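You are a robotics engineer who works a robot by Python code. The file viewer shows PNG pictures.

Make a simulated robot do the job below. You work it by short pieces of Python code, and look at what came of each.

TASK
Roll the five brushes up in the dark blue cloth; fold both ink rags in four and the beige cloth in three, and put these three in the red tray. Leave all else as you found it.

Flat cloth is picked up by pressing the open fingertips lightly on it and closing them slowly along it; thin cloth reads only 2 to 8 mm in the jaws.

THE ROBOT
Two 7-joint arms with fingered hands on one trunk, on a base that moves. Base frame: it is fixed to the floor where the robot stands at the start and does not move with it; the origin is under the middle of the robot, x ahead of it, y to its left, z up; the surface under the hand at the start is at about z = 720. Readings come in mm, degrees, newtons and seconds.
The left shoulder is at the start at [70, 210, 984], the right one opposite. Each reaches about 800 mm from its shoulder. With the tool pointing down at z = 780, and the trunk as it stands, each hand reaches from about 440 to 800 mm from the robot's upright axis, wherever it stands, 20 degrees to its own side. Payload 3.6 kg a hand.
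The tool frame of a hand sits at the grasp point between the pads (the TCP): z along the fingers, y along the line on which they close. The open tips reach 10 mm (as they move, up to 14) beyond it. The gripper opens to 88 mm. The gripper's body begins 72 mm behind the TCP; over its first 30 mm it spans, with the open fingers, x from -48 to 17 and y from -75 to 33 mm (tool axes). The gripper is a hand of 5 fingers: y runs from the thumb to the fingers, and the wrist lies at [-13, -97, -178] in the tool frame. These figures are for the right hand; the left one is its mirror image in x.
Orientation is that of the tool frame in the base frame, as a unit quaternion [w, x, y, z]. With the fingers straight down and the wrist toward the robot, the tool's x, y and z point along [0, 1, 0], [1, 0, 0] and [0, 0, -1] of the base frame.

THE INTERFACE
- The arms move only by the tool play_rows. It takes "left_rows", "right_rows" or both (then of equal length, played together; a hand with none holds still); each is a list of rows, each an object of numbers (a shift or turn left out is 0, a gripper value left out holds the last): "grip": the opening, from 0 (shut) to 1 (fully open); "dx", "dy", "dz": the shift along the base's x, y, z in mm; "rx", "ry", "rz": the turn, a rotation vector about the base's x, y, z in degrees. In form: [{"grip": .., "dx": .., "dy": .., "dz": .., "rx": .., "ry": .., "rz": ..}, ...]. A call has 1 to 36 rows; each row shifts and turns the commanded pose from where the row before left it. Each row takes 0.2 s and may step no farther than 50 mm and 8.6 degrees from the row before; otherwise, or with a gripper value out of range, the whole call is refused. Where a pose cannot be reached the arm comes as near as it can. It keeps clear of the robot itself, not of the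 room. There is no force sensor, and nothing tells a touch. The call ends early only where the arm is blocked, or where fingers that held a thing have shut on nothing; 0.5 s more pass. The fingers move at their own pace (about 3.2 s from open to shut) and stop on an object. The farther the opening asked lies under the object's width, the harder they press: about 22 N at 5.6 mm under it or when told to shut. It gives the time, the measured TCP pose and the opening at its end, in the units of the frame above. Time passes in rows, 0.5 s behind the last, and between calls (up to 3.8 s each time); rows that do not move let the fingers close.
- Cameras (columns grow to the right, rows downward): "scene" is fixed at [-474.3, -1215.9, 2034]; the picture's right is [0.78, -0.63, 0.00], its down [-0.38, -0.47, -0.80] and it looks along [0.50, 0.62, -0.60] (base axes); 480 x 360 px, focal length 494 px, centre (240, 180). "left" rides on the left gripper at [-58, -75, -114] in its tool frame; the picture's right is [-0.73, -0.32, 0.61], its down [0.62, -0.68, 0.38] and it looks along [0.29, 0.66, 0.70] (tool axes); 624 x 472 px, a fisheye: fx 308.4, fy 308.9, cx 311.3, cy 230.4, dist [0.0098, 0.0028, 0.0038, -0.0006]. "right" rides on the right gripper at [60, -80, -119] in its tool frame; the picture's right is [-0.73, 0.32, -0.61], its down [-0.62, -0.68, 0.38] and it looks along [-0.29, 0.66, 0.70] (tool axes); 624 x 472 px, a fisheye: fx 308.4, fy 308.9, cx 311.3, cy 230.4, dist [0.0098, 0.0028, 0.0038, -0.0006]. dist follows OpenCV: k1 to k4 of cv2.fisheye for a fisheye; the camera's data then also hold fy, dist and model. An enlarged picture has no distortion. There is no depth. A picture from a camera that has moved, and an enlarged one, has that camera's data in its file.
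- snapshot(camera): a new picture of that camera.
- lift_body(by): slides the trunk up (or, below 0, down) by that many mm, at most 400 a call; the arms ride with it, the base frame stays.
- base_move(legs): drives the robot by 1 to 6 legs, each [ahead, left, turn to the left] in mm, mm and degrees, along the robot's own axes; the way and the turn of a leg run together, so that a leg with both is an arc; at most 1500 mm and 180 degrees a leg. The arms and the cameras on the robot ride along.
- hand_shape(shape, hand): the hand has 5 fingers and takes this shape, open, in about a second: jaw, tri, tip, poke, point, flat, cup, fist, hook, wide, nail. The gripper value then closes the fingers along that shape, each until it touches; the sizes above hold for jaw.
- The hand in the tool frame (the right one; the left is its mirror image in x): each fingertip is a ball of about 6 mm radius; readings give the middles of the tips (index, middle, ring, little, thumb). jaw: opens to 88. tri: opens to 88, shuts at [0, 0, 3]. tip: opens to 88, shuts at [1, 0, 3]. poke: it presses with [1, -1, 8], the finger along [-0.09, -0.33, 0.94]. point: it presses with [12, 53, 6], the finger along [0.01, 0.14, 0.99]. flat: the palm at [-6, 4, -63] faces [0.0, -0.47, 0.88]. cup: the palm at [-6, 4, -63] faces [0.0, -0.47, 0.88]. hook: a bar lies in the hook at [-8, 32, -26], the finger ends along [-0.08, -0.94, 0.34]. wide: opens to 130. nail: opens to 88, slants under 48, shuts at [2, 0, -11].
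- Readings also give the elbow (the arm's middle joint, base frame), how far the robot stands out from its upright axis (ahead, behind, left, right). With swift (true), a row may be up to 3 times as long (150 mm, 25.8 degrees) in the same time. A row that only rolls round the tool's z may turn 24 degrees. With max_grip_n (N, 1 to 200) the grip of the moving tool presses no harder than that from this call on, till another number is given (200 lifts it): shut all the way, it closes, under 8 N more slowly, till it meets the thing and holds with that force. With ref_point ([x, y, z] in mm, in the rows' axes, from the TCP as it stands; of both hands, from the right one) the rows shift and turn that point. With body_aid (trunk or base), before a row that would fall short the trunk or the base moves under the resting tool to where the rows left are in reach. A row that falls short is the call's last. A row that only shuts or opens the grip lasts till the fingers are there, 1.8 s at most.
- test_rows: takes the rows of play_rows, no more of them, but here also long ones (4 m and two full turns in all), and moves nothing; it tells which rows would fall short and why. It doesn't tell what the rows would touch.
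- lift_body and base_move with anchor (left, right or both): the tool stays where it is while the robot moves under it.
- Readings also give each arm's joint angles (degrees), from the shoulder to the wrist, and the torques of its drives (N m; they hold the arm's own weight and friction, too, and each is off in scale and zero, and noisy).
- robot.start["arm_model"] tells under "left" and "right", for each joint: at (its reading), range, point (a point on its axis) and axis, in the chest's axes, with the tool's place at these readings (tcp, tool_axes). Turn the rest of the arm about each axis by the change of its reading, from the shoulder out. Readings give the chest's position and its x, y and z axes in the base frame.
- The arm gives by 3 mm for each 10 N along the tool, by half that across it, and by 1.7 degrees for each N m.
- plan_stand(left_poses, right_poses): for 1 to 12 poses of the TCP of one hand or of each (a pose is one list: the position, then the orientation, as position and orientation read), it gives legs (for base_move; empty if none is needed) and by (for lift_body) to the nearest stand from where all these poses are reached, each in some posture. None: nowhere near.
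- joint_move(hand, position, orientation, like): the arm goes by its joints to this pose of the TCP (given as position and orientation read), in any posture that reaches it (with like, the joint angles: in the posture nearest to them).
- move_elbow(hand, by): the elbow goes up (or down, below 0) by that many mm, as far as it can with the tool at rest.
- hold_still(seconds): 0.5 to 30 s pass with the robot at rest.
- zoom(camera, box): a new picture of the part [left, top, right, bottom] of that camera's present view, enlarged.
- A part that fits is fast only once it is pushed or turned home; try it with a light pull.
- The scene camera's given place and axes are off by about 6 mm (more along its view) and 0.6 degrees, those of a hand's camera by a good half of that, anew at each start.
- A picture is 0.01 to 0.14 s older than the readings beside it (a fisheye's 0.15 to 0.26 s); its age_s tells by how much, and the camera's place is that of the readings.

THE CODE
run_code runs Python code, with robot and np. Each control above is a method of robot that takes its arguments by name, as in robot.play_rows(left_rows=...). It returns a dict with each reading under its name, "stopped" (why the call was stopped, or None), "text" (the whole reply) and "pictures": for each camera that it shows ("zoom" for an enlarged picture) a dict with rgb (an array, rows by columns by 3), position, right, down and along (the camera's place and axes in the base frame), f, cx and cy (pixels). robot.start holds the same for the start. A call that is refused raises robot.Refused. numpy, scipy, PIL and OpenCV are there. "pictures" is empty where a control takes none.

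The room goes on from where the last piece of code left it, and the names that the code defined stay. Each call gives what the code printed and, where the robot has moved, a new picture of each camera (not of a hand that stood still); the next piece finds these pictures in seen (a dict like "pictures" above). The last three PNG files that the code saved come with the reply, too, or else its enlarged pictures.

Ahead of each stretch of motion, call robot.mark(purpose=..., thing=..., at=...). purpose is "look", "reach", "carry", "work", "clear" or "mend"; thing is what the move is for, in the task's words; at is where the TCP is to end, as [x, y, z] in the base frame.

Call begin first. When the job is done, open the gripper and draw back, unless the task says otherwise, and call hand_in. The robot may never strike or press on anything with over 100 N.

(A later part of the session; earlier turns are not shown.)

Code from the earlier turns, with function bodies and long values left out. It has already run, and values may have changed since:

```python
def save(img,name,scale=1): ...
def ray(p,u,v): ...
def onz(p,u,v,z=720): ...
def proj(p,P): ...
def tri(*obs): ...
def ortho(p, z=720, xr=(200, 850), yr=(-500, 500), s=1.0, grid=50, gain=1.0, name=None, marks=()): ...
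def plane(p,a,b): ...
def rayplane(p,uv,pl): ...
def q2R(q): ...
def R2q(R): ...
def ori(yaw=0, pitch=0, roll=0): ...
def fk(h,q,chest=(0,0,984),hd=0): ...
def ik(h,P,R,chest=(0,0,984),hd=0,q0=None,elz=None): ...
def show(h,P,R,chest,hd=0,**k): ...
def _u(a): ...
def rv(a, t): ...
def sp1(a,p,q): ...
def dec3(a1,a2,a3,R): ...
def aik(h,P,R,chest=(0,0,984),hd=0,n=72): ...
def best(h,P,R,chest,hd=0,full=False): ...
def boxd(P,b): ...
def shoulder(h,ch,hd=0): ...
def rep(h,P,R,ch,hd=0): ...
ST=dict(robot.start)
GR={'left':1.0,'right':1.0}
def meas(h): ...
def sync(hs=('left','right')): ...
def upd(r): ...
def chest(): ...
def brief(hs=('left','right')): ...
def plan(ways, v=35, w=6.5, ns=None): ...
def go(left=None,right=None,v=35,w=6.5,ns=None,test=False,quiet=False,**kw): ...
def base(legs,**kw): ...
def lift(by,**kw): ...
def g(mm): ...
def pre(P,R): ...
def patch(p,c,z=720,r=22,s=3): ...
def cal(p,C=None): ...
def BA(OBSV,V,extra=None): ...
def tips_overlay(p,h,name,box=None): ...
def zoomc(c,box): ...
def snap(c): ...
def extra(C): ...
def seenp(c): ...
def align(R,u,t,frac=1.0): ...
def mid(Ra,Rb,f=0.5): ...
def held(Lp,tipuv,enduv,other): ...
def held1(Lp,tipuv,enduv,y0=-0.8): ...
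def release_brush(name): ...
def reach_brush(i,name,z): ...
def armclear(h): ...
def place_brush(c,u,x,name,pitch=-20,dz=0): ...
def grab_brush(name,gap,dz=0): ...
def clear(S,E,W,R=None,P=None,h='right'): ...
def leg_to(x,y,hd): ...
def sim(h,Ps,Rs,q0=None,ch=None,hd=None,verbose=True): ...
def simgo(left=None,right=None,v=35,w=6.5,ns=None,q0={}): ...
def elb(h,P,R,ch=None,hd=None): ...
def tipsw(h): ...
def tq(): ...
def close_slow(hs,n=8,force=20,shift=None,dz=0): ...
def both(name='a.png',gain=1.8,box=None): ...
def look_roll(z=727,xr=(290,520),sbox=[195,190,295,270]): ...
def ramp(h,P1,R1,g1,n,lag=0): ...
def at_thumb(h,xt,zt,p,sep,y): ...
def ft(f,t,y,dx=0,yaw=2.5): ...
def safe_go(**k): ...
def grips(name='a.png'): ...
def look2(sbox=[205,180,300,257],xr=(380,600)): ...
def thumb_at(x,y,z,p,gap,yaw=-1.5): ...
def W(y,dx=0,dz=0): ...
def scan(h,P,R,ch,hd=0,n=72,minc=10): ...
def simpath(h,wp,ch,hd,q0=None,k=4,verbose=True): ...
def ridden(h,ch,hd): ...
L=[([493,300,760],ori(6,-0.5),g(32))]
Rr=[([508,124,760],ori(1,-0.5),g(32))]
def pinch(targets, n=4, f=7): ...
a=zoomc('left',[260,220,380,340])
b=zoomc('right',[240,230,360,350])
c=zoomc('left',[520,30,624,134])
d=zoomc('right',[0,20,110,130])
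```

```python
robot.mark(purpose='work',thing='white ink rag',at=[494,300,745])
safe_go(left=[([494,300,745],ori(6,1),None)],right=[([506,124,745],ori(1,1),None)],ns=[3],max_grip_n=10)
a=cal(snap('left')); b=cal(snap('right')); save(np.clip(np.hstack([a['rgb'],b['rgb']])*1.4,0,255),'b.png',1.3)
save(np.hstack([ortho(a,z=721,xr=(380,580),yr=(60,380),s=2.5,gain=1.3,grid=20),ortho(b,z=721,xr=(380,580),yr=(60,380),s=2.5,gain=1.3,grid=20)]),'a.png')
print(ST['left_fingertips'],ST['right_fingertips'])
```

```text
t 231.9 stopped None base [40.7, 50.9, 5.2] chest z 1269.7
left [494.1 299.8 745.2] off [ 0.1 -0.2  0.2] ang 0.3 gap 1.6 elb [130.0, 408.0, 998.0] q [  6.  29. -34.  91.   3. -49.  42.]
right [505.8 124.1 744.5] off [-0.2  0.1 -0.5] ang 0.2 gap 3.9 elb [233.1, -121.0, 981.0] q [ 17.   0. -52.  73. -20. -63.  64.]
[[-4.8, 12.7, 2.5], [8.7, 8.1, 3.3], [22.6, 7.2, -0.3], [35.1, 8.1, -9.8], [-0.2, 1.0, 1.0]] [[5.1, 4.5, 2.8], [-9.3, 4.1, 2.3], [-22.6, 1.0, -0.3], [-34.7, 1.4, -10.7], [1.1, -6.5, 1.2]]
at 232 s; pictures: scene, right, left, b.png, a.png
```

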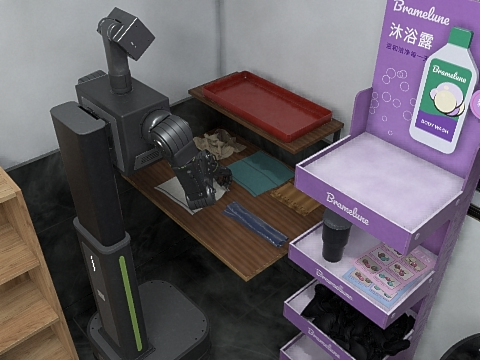

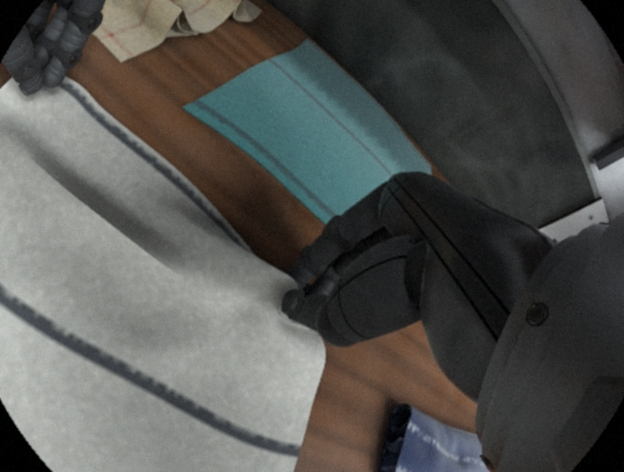

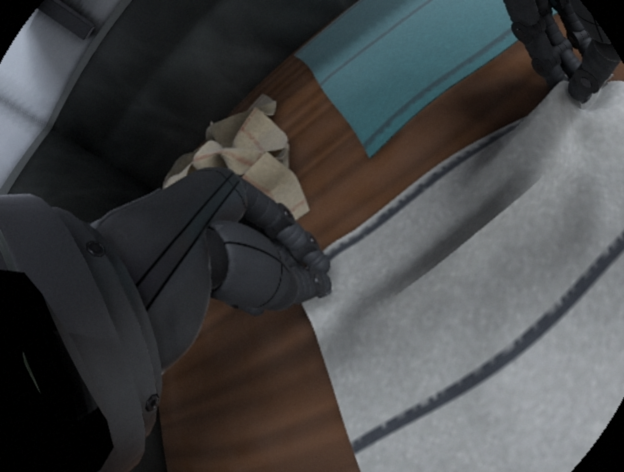

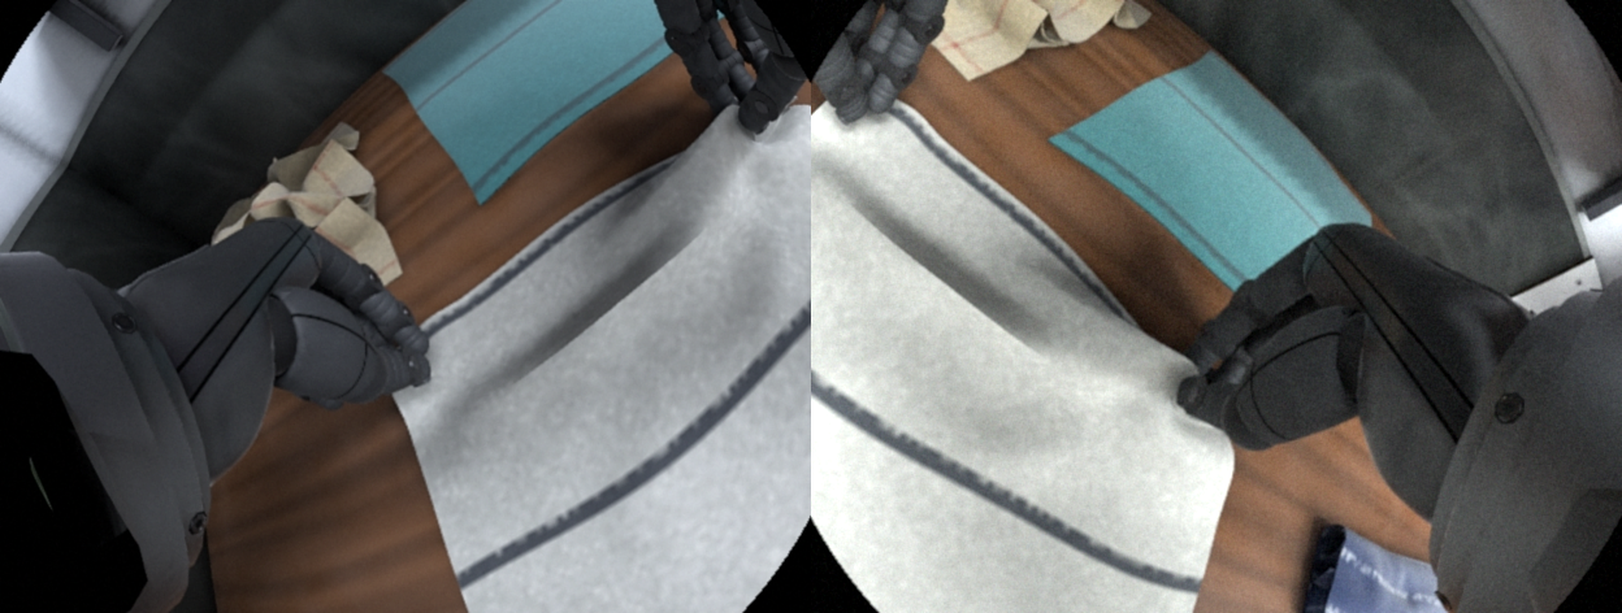

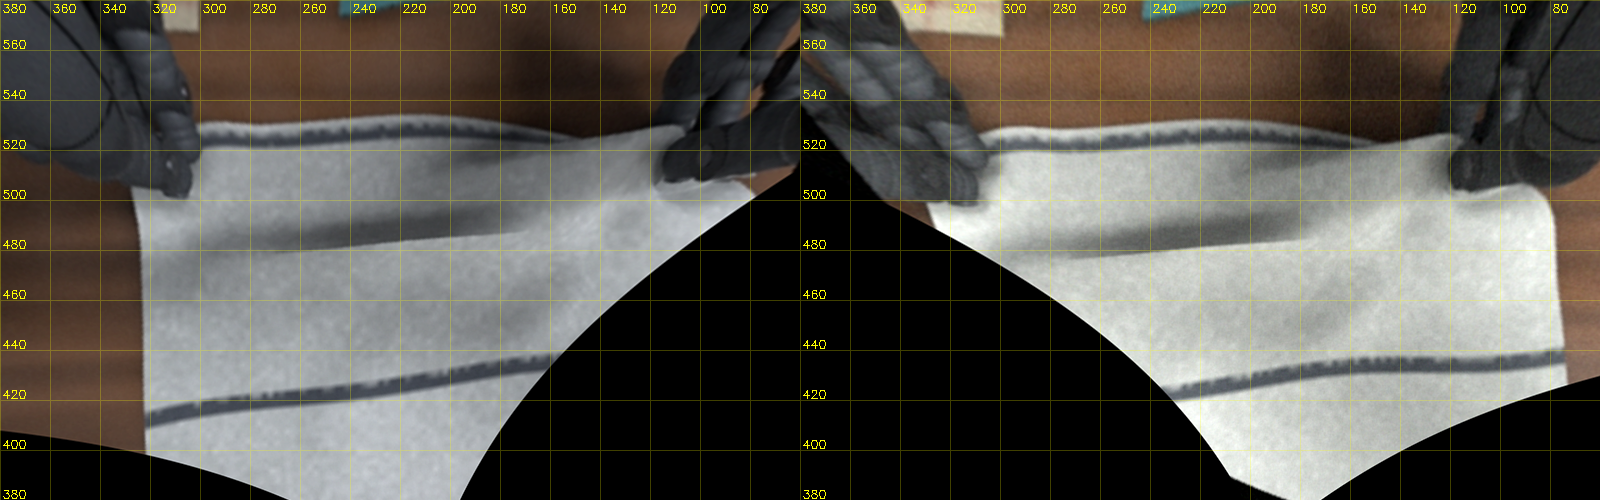

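```python
robot.mark(purpose='mend',thing='white ink rag',at=[496,294,724])
go(left=[([496,294,742],ori(4,0.5),g(41))],ns=[7],quiet=True)
pinch({'left':([496,294,724],ori(4,0.5))},n=3,f=7)
a=zoomc('left',[260,220,380,340]); d=zoomc('right',[0,20,110,130])
save(np.clip(np.hstack([a['rgb'],d['rgb']])*1.6,0,255),'a.png',1.1)
```

```text
t 238.2 stopped None base [40.7, 50.9, 5.2] chest z 1270.1
left [498.3 292.9 729.9] off [ 2.3 -1.1  5.9] ang 0.3 gap 6.0 elb [140.0, 403.0, 998.0] q [  8.  28. -36.  86.   4. -45.  41.]
left [[502.1, 287.9, 727.8], [497.2, 301.5, 728.0], [495.4, 316.7, 728.6], [496.1, 329.0, 739.6], [484.8, 292.0, 729.0]]
at 239 s; pictures: scene, left, a.png
```

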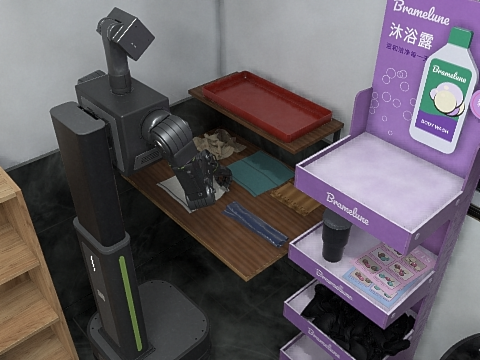

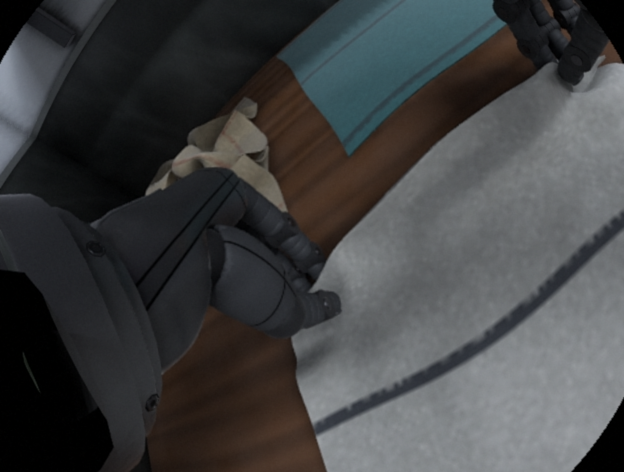

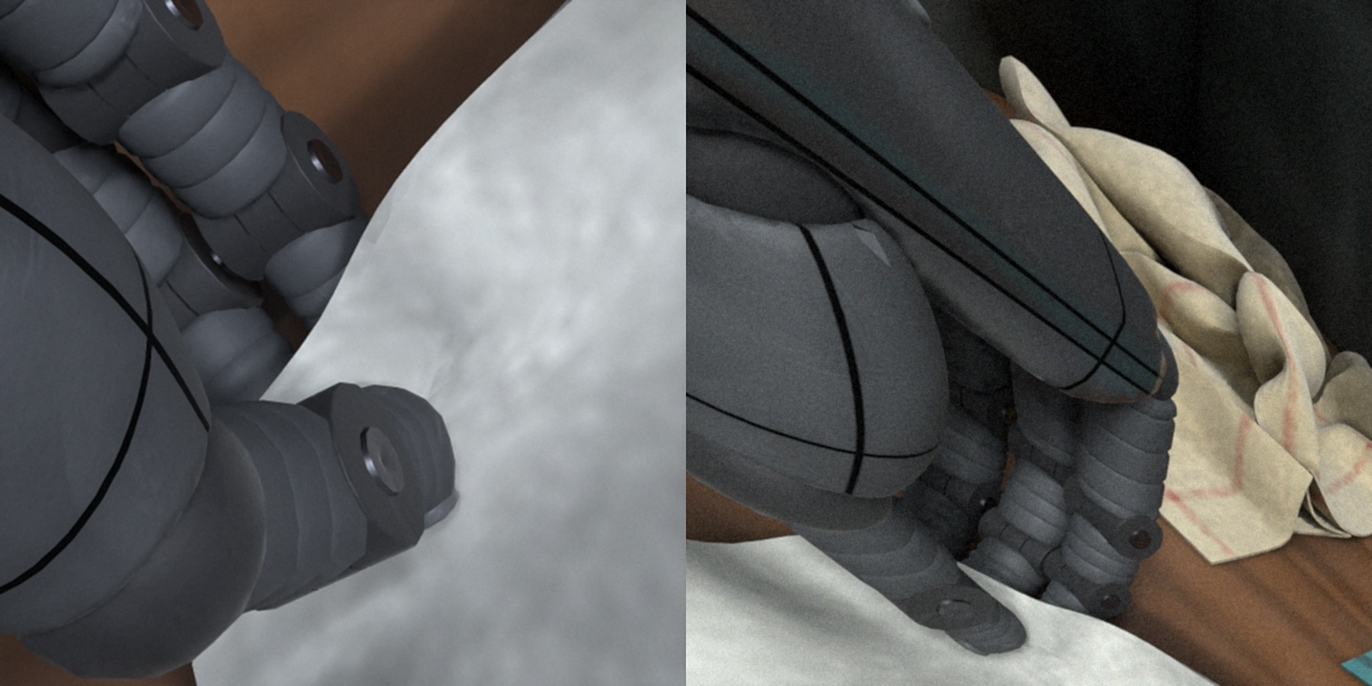

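```python
robot.mark(purpose='work',thing='white ink rag',at=[480,295,770])
safe_go(left=[([496,294,727],ori(4,0.5),None),([480,295,770],ori(4,12),None)],right=[([505,124,745],ori(1,1),None),([490,122,770],ori(1,12),None)],ns=[2,4],max_grip_n=12)
a=cal(snap('left')); b=cal(snap('right')); save(np.clip(np.hstack([a['rgb'],b['rgb']])*1.4,0,255),'b.png',1.3)
z=cal(zoomc('scene',[140,155,245,234])); save(np.clip(z['rgb']*1.5,0,255),'c.png',2); ortho(z,z=721,xr=(240,620),yr=(20,400),s=2.0,gain=1.5,grid=50,name='a.png')
print(ST['left_fingertips'],ST['right_fingertips'])
```

```text
t 240.6 stopped None base [40.7, 50.9, 5.2] chest z 1270.1
left [480.3 294.2 770.2] off [ 0.3 -0.8  0.2] ang 0.4 gap 0.0 elb [87.0, 410.0, 997.0] q [ -4.  30. -30. 100. -10. -41.  48.]
right [490.2 121.2 770.1] off [ 0.2 -0.8  0.1] ang 0.2 gap 0.0 elb [205.0, -141.0, 972.0] q [ 11.   4. -56.  83. -34. -64.  71.]
[[-7.9, -1.0, 3.3], [11.0, -1.3, 4.0], [22.9, -0.9, 0.1], [35.9, 0.0, -10.6], [-0.2, -12.2, 1.6]] [[7.5, 4.8, 3.6], [-9.3, 1.6, 1.8], [-23.0, -1.5, -0.5], [-35.7, 0.1, -11.5], [-0.9, -2.9, 1.4]]
at 241 s; pictures: scene, right, left, b.png, c.png, a.png
```

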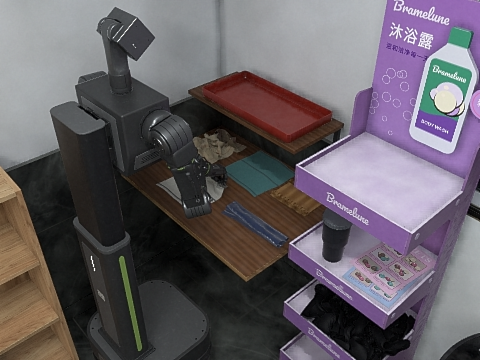

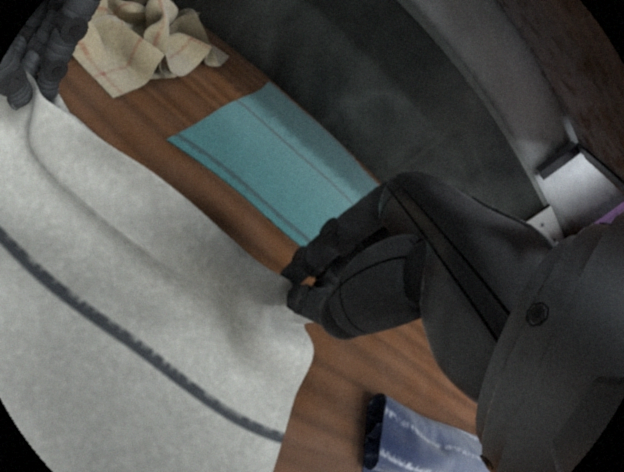

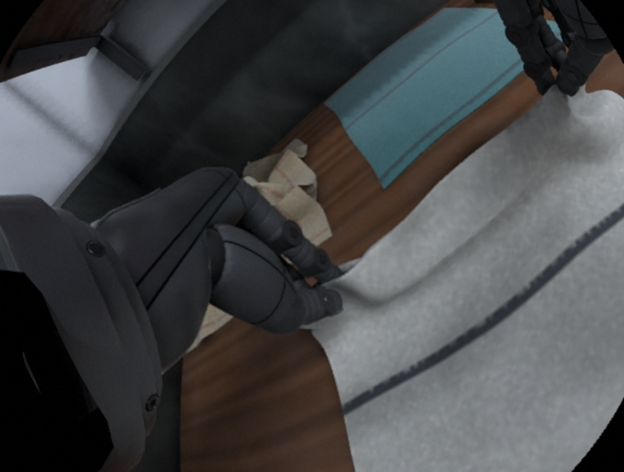

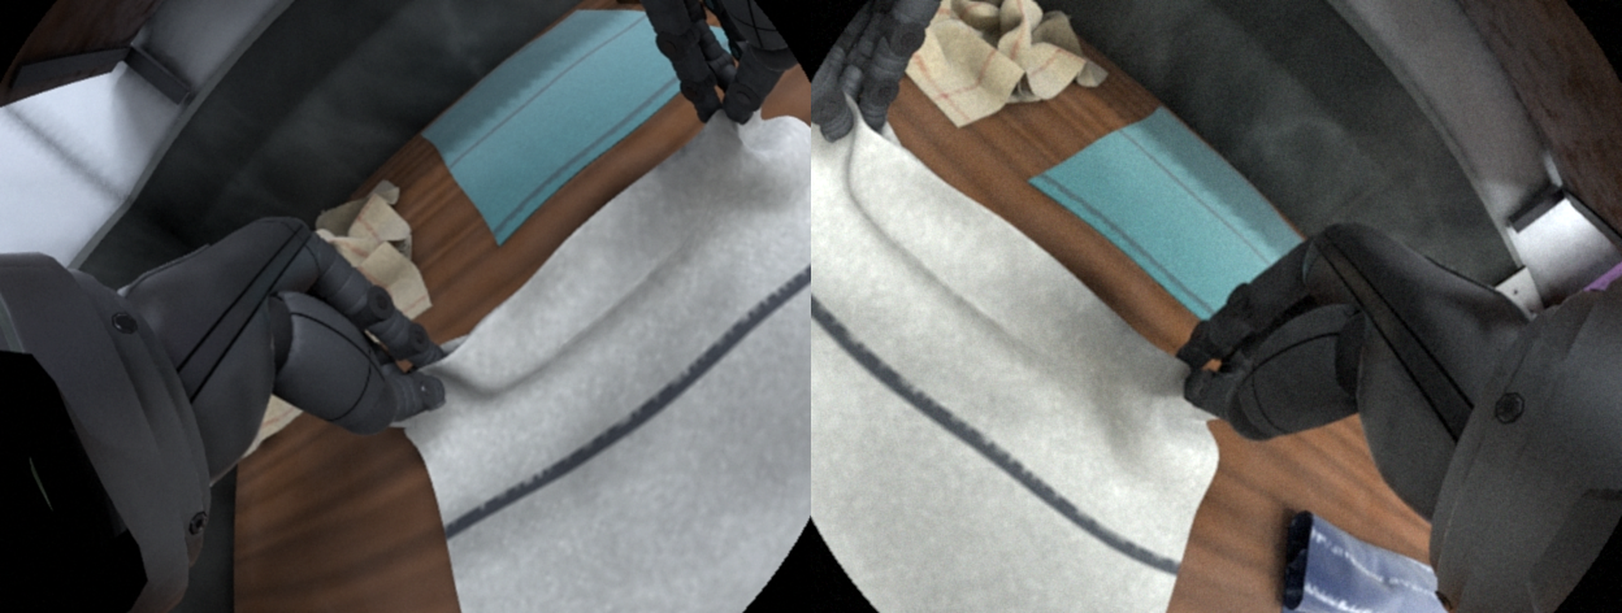

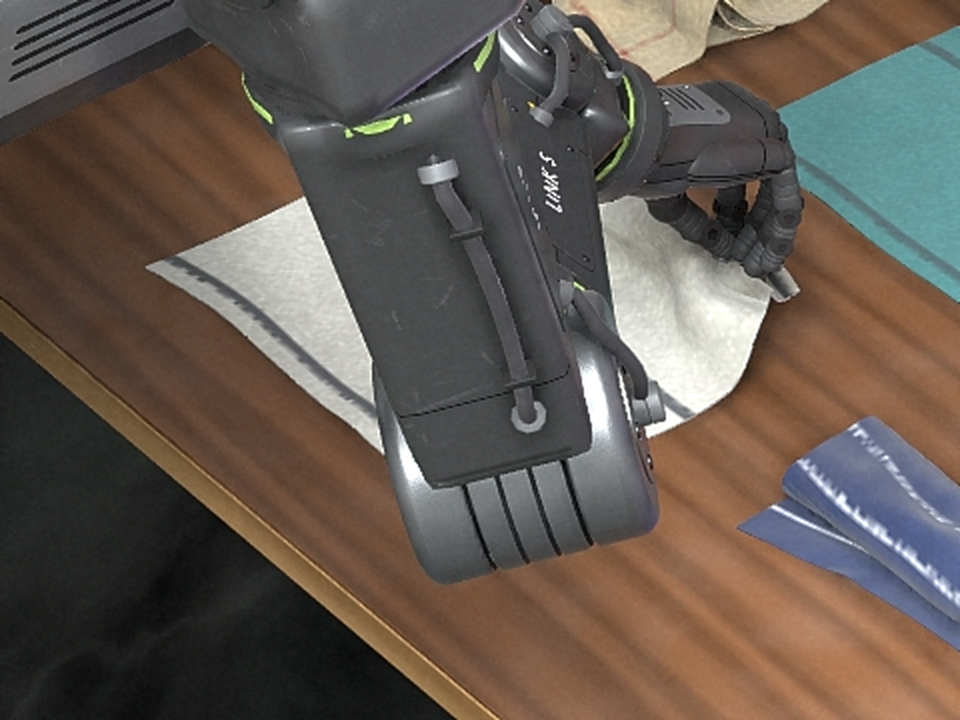

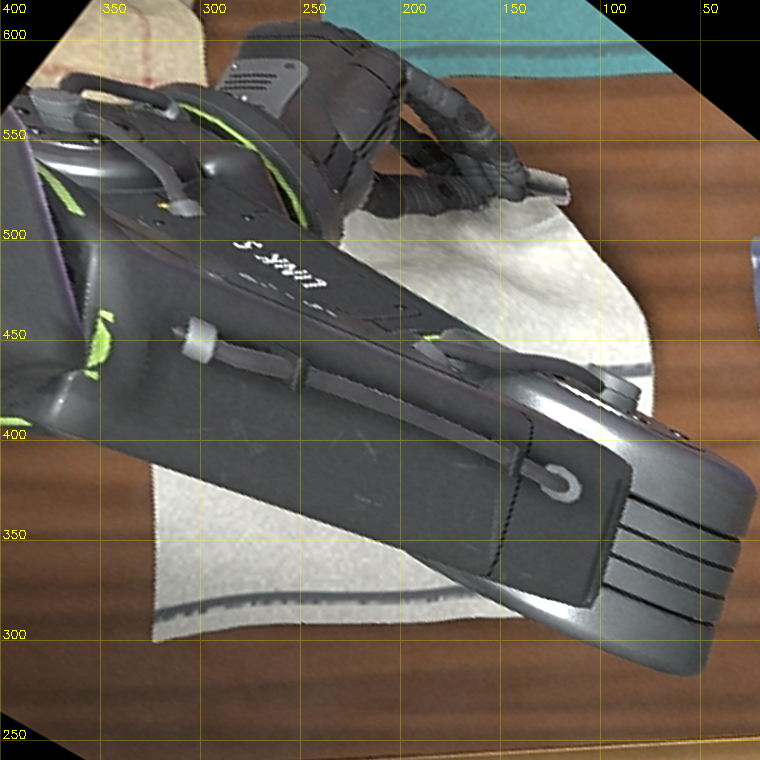

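```python
robot.mark(purpose='work',thing='white ink rag',at=[332,290,742])
L=[([430,293,792],ori(4,26),None),([375,291,778],ori(3,38),None)]; Rr=[([438,117,792],ori(1,26),None),([381,113,778],ori(1,38),None)]
simgo(left=L,right=Rr,ns=[3,3])
safe_go(left=L,right=Rr,ns=[4,4],max_grip_n=10)
a=cal(snap('left')); b=cal(snap('right')); save(np.clip(np.hstack([a['rgb'],b['rgb']])*1.3,0,255),'b.png',1.3)
save(np.hstack([ortho(a,z=721,xr=(260,460),yr=(40,360),s=2.5,gain=1.3,grid=20),ortho(b,z=721,xr=(260,460),yr=(40,360),s=2.5,gain=1.3,grid=20)]),'a.png')
z=cal(zoomc('scene',[140,155,245,234])); save(np.clip(z['rgb']*1.5,0,255),'c.png',2)
```

```text
left worst (31, 'lwall', 0, array([ 87., 409., 997.])) | min margin 20 max jump 14 | end (89, 'table') [ -59.  237. 1003.] [-35.  -3.   6. 101. -47.  13.  44.]
right worst (88, 'table', 6, array([ 128., -168.,  963.])) | min margin 9 max jump 8 | end (88, 'table') [ 128. -168.  963.] [ -3.   8. -70.  83. -78. -72. 101.]
t 244.1 stopped None base [40.7, 50.9, 5.2] chest z 1270.2
left [375.4 289.4 778.3] off [ 0.4 -1.6  0.3] ang 0.2 gap 0.0 elb [-54.0, 218.0, 1004.0] q [-35.  -8.  10. 102. -60.  16.  55.]
right [380.7 112.3 777.9] off [-0.3 -0.7 -0.1] ang 0.2 gap 0.0 elb [119.0, -167.0, 963.0] q [ -4.   8. -68.  84. -80. -70. 101.]
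at 244 s; pictures: scene, right, left, b.png, a.png, c.png
```

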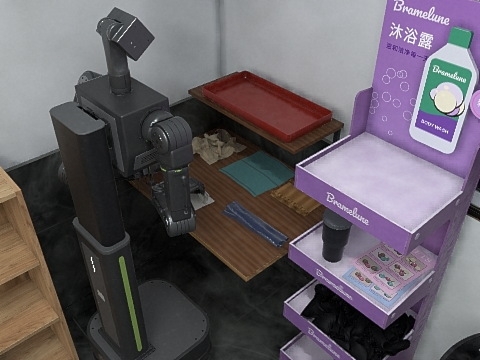

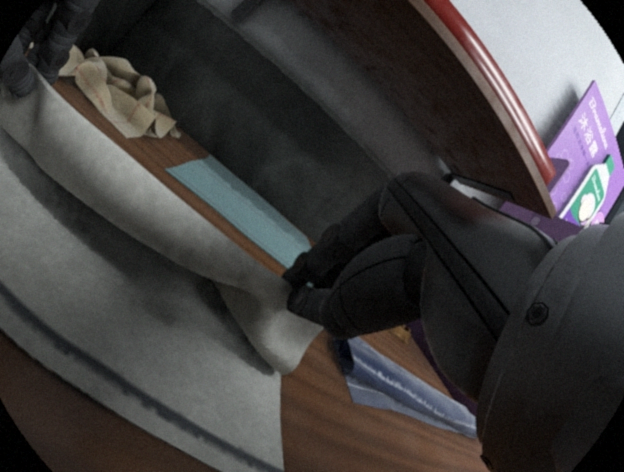

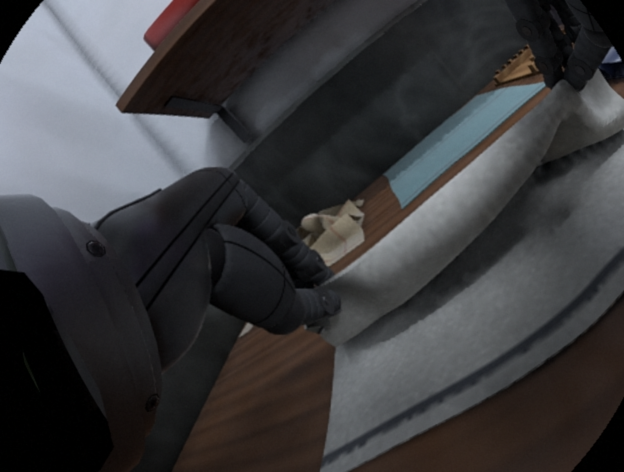

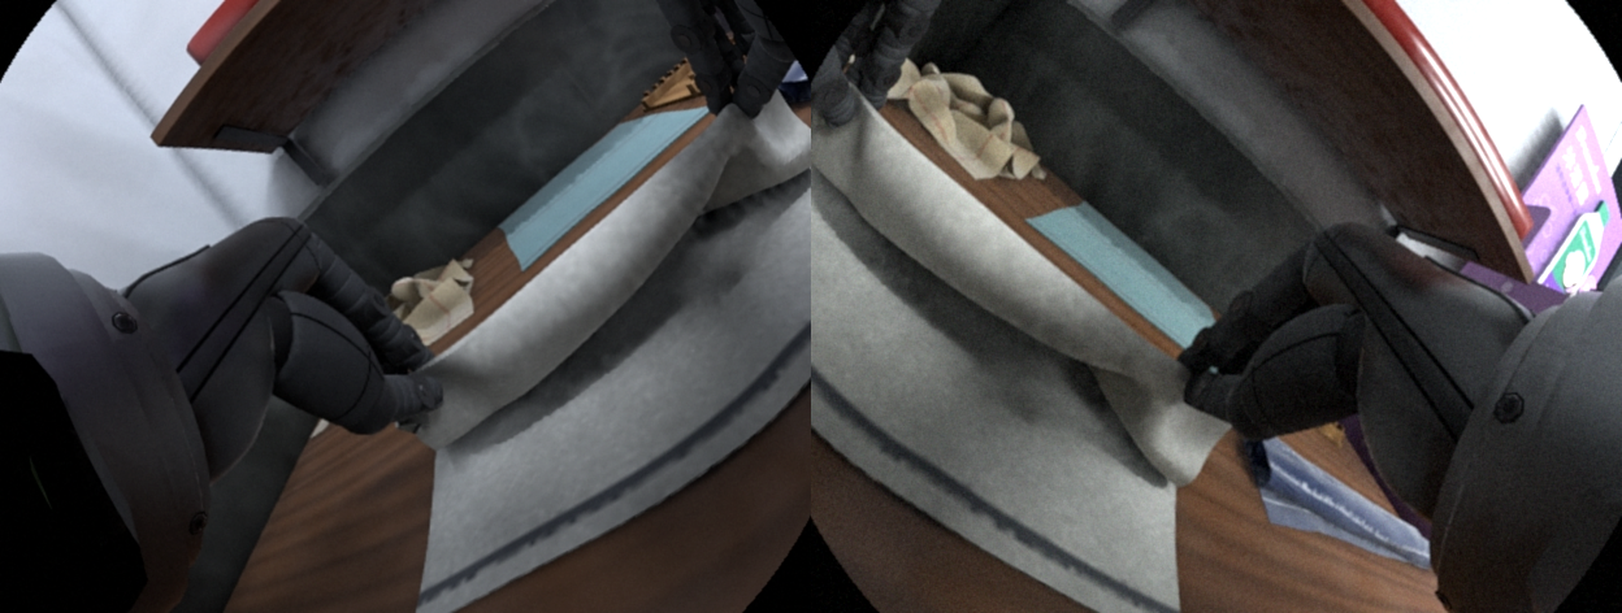

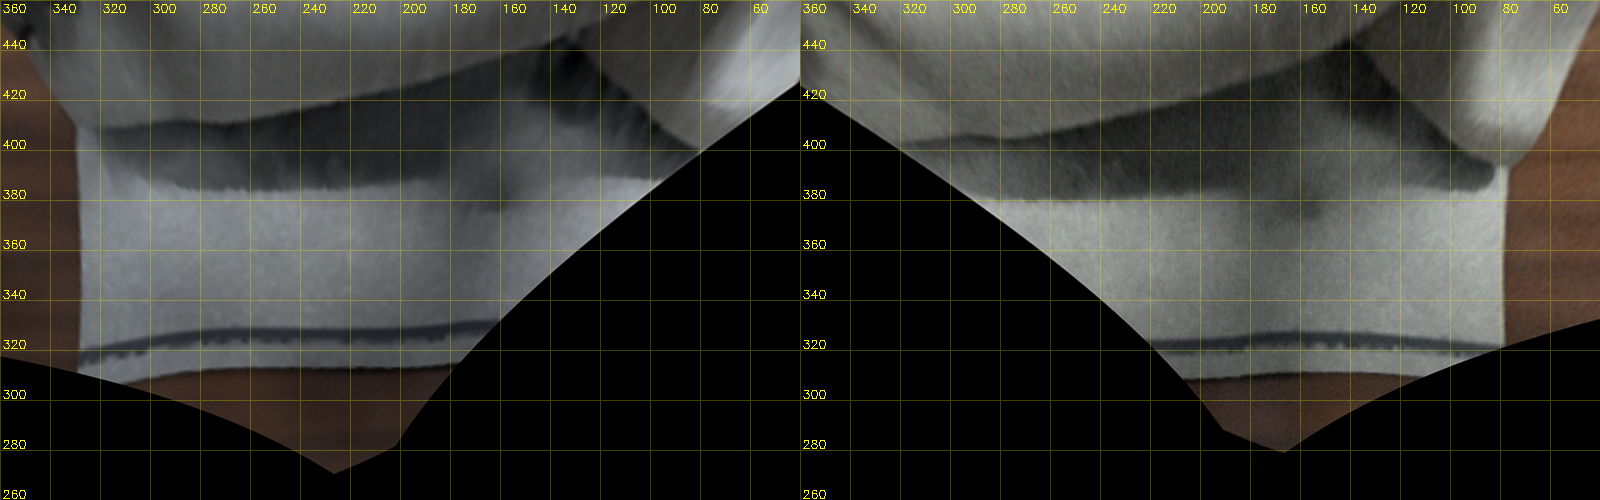

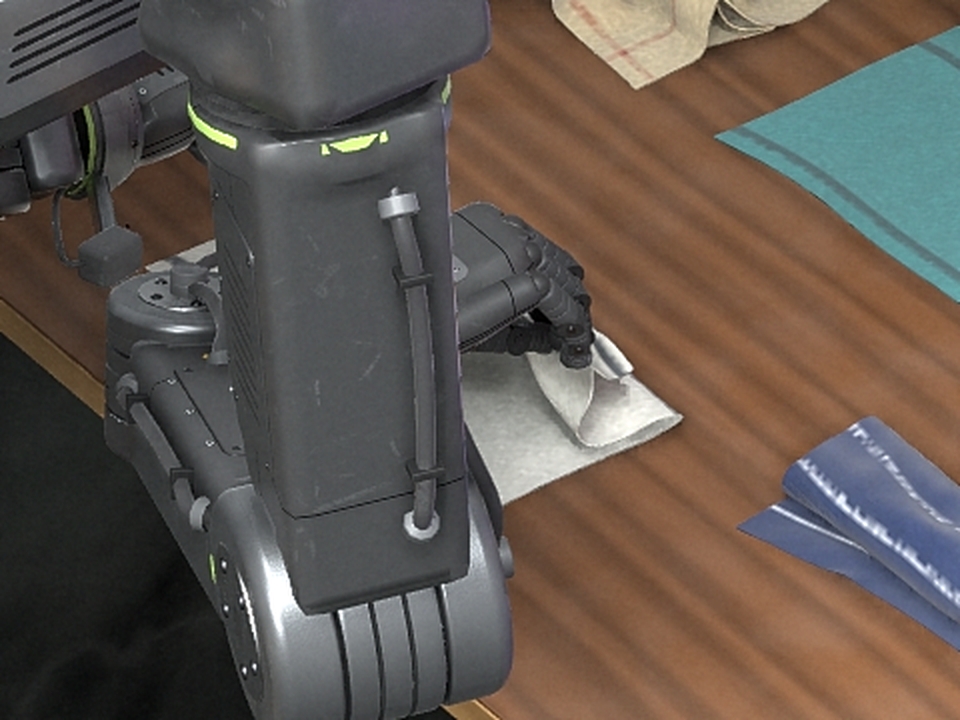

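```python
L=[([345,293,758],ori(2,44),None),([333,294,742],ori(2,46),None)]; Rr=[([345,113,758],ori(1,44),None),([329,113,740],ori(1,46),None)]
simgo(left=L,right=Rr,ns=[3,2]); go(left=L,right=Rr,ns=[3,2],test=True)
safe_go(left=L,right=Rr,ns=[3,2],max_grip_n=10)
a=cal(snap('left')); b=cal(snap('right')); save(np.clip(np.hstack([a['rgb'],b['rgb']])*1.3,0,255),'b.png',1.3)
z=cal(zoomc('scene',[160,180,230,232])); save(np.clip(z['rgb']*1.5,0,255),'c.png',2)
```

```text
left worst (73, 'table', 5, array([ -37.,  187., 1002.])) | min margin 8 max jump 7 | end (73, 'table') [ -37.  187. 1002.] [-32. -15.  23.  86. -48.  42.  36.]
right worst (78, 'table', 3, array([  98., -151.,  964.])) | min margin 6 max jump 5 | end (78, 'table') [  90. -136.  965.] [  -9.    1.  -68.   64. -100.  -75.  120.]
n 5 max step 15 ['every row is in reach']
t 246.8 stopped None base [40.7, 50.9, 5.2] chest z 1270.1
left [332.9 292.8 743.1] off [-0.1 -1.2  1.1] ang 0.3 gap 0.0 elb [-63.0, 320.0, 1009.0] q [-35.  13. -10.  86.  22.  34. -12.]
right [328.5 112.6 740.4] off [-0.5 -0.4  0.4] ang 0.1 gap 0.0 elb [80.0, -135.0, 967.0] q [ -11.    1.  -65.   65. -103.  -73.  120.]
at 247 s; pictures: scene, right, left, b.png, c.png
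```

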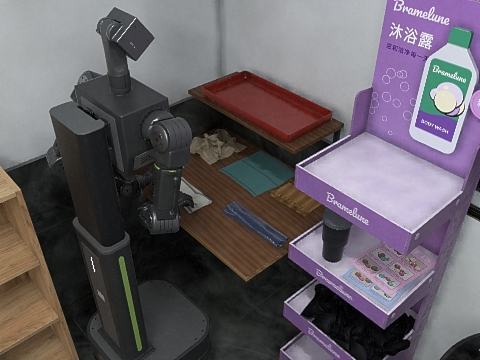

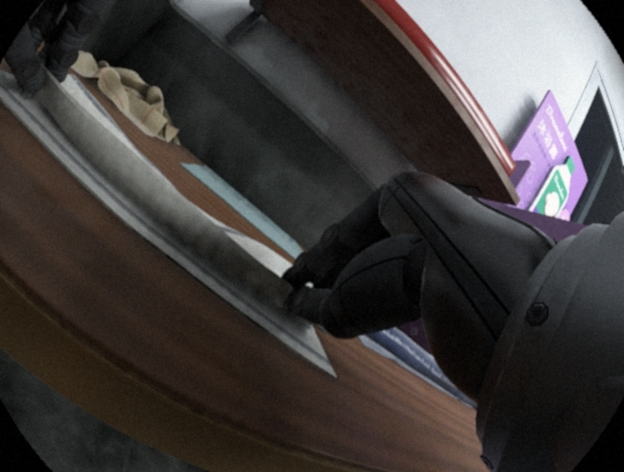

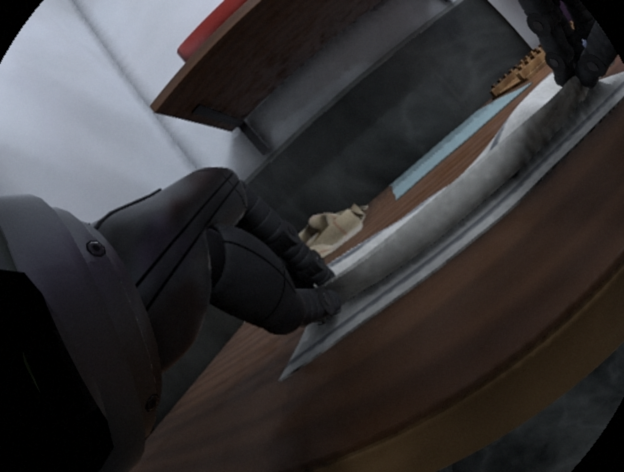

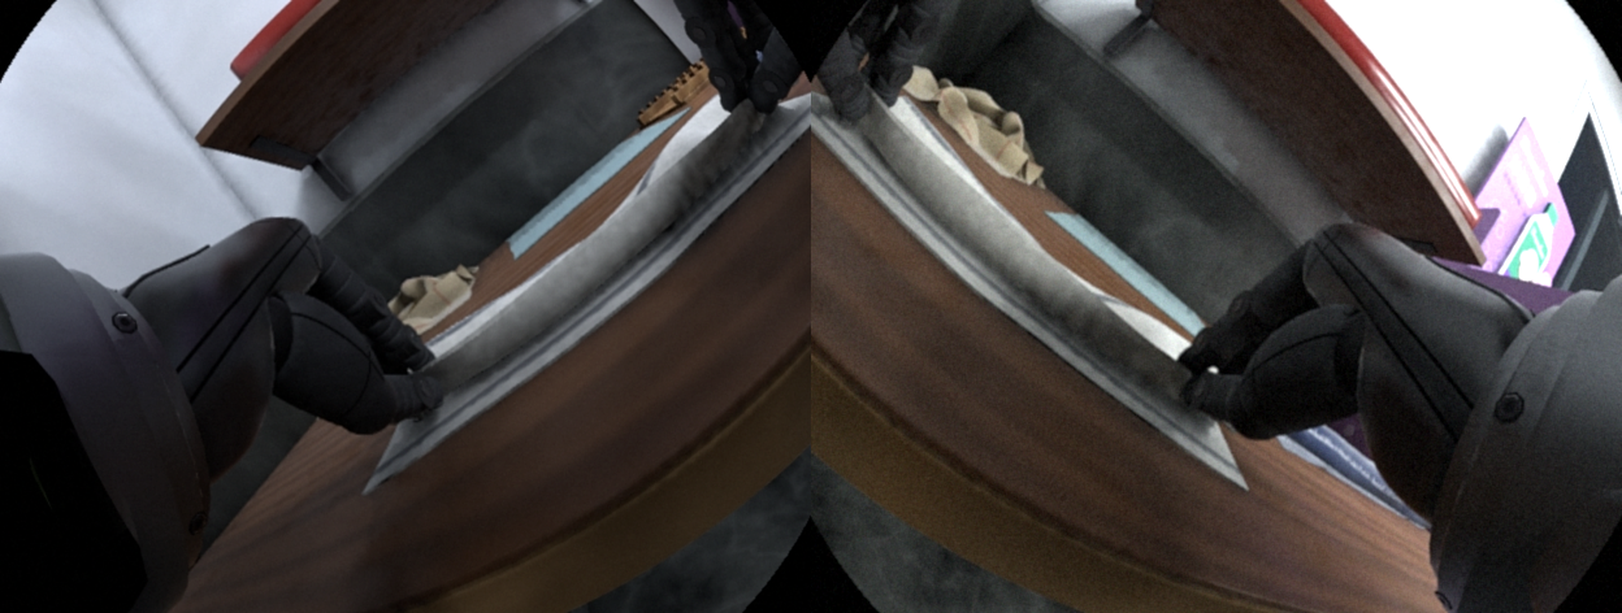

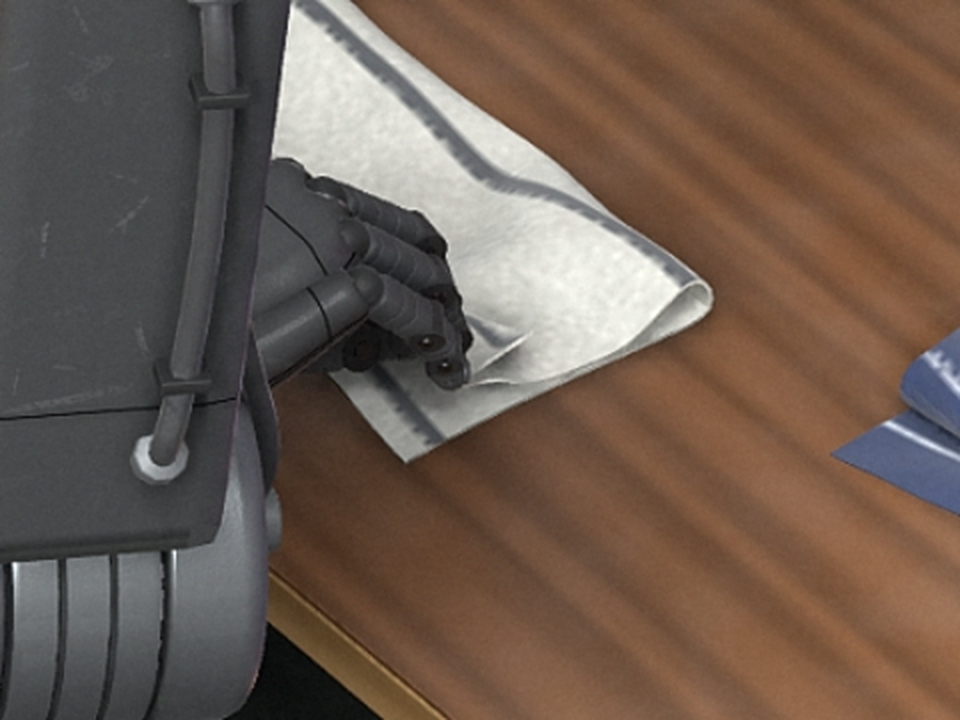

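```python
z=cal(zoomc('scene',[160,170,230,222])); ortho(z,z=722,xr=(280,470),yr=(50,260),s=4.5,gain=1.4,grid=20,name='a.png')
z=cal(zoomc('scene',[180,192,216,219])); save(np.clip(z['rgb']*1.4,0,255),'c.png',2)
```

```text
at 247 s; pictures: a.png, c.png
```

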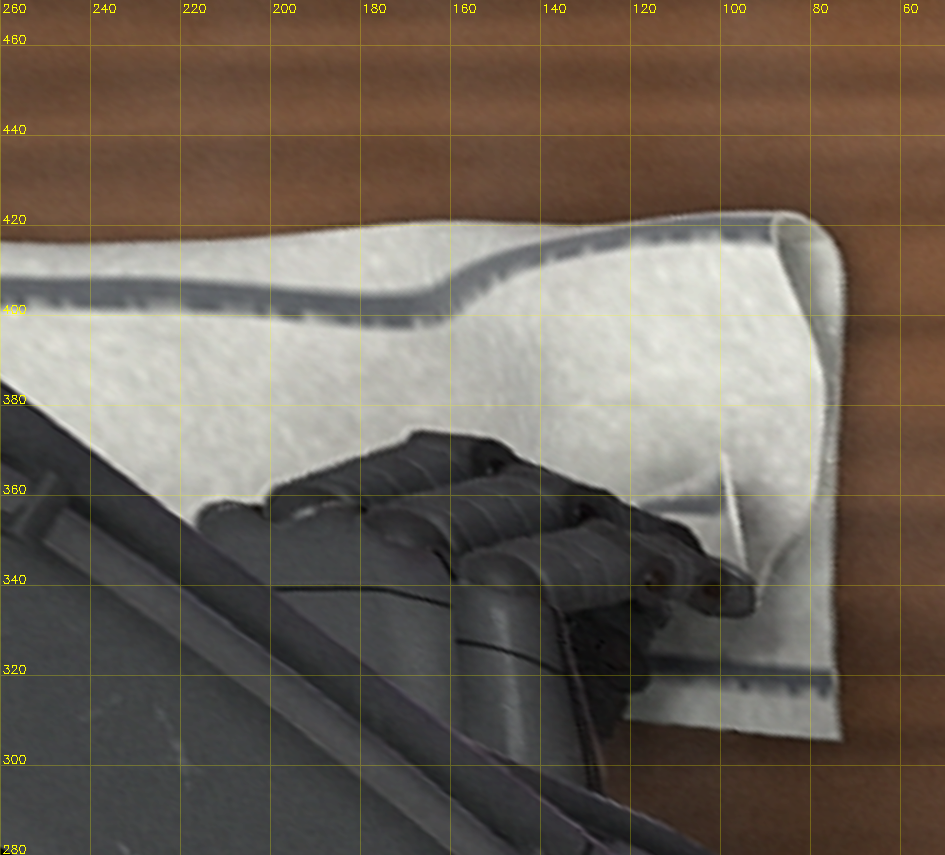

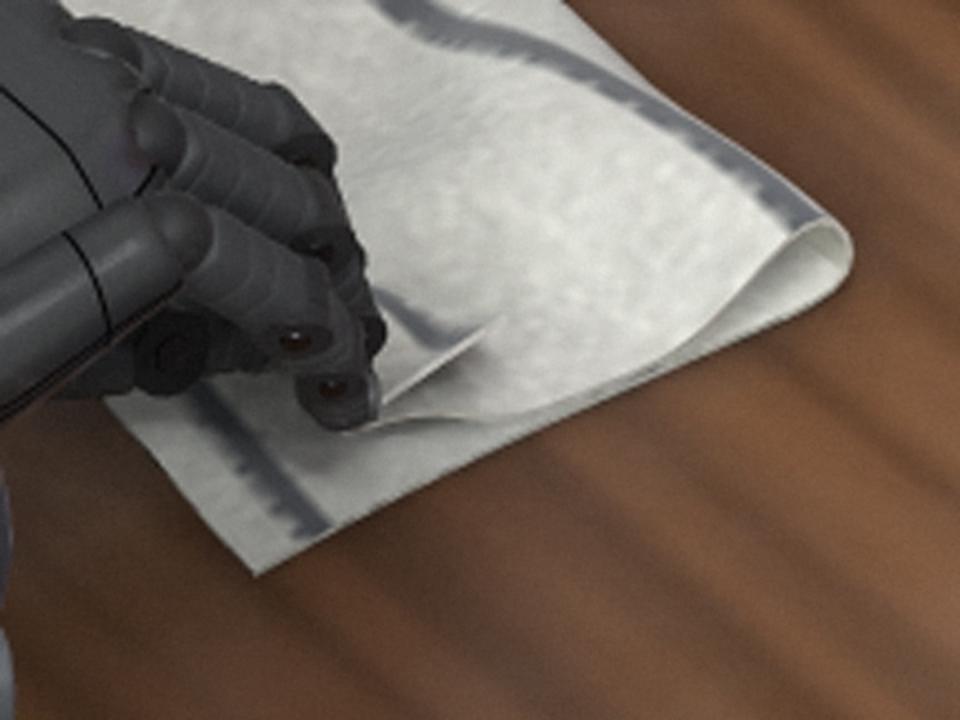

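```python
robot.mark(purpose='work',thing='white ink rag',at=[356,294,746])
safe_go(left=[([347,294,757],None,None),([357,294,748],None,None)],right=[([341,113,756],None,None),([350,113,746],None,None)],ns=[2,2],max_grip_n=10,quiet=True)
robot.mark(purpose='clear',thing='white ink rag',at=[335,294,790])
safe_go(left=[([356,294,751],None,g(22)),([338,294,760],None,g(30)),([330,296,800],ori(2,38),g(40))],right=[([349,113,749],None,g(22)),([331,113,758],None,g(30)),([325,113,800],ori(1,38),g(40))],ns=[4,2,3],max_grip_n=200)
a=cal(snap('left')); b=cal(snap('right')); save(np.clip(np.hstack([a['rgb'],b['rgb']])*1.3,0,255),'b.png',1.3)
save(np.hstack([ortho(a,z=722,xr=(260,460),yr=(40,360),s=2.5,gain=1.3,grid=20),ortho(b,z=722,xr=(260,460),yr=(40,360),s=2.5,gain=1.3,grid=20)]),'a.png')
z=cal(zoomc('scene',[150,170,230,230])); save(np.clip(z['rgb']*1.5,0,255),'c.png',2)
```

```text
t 251.4 stopped None base [40.7, 50.9, 5.2] chest z 1270.1
left [329.9 295.1 800.9] off [-0.1 -0.9  0.9] ang 0.2 gap 39.6 elb [-105.0, 306.0, 1036.0] q [-45.  11.  -3. 109.  24.  12. -17.]
right [324. 112. 800.] off [-1. -1.  0.] ang 0.1 gap 38.4 elb [46.0, -166.0, 974.0] q [-18.   6. -62.  91. -93. -66.  98.]
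at 251 s; pictures: scene, right, left, b.png, a.png, c.png
```

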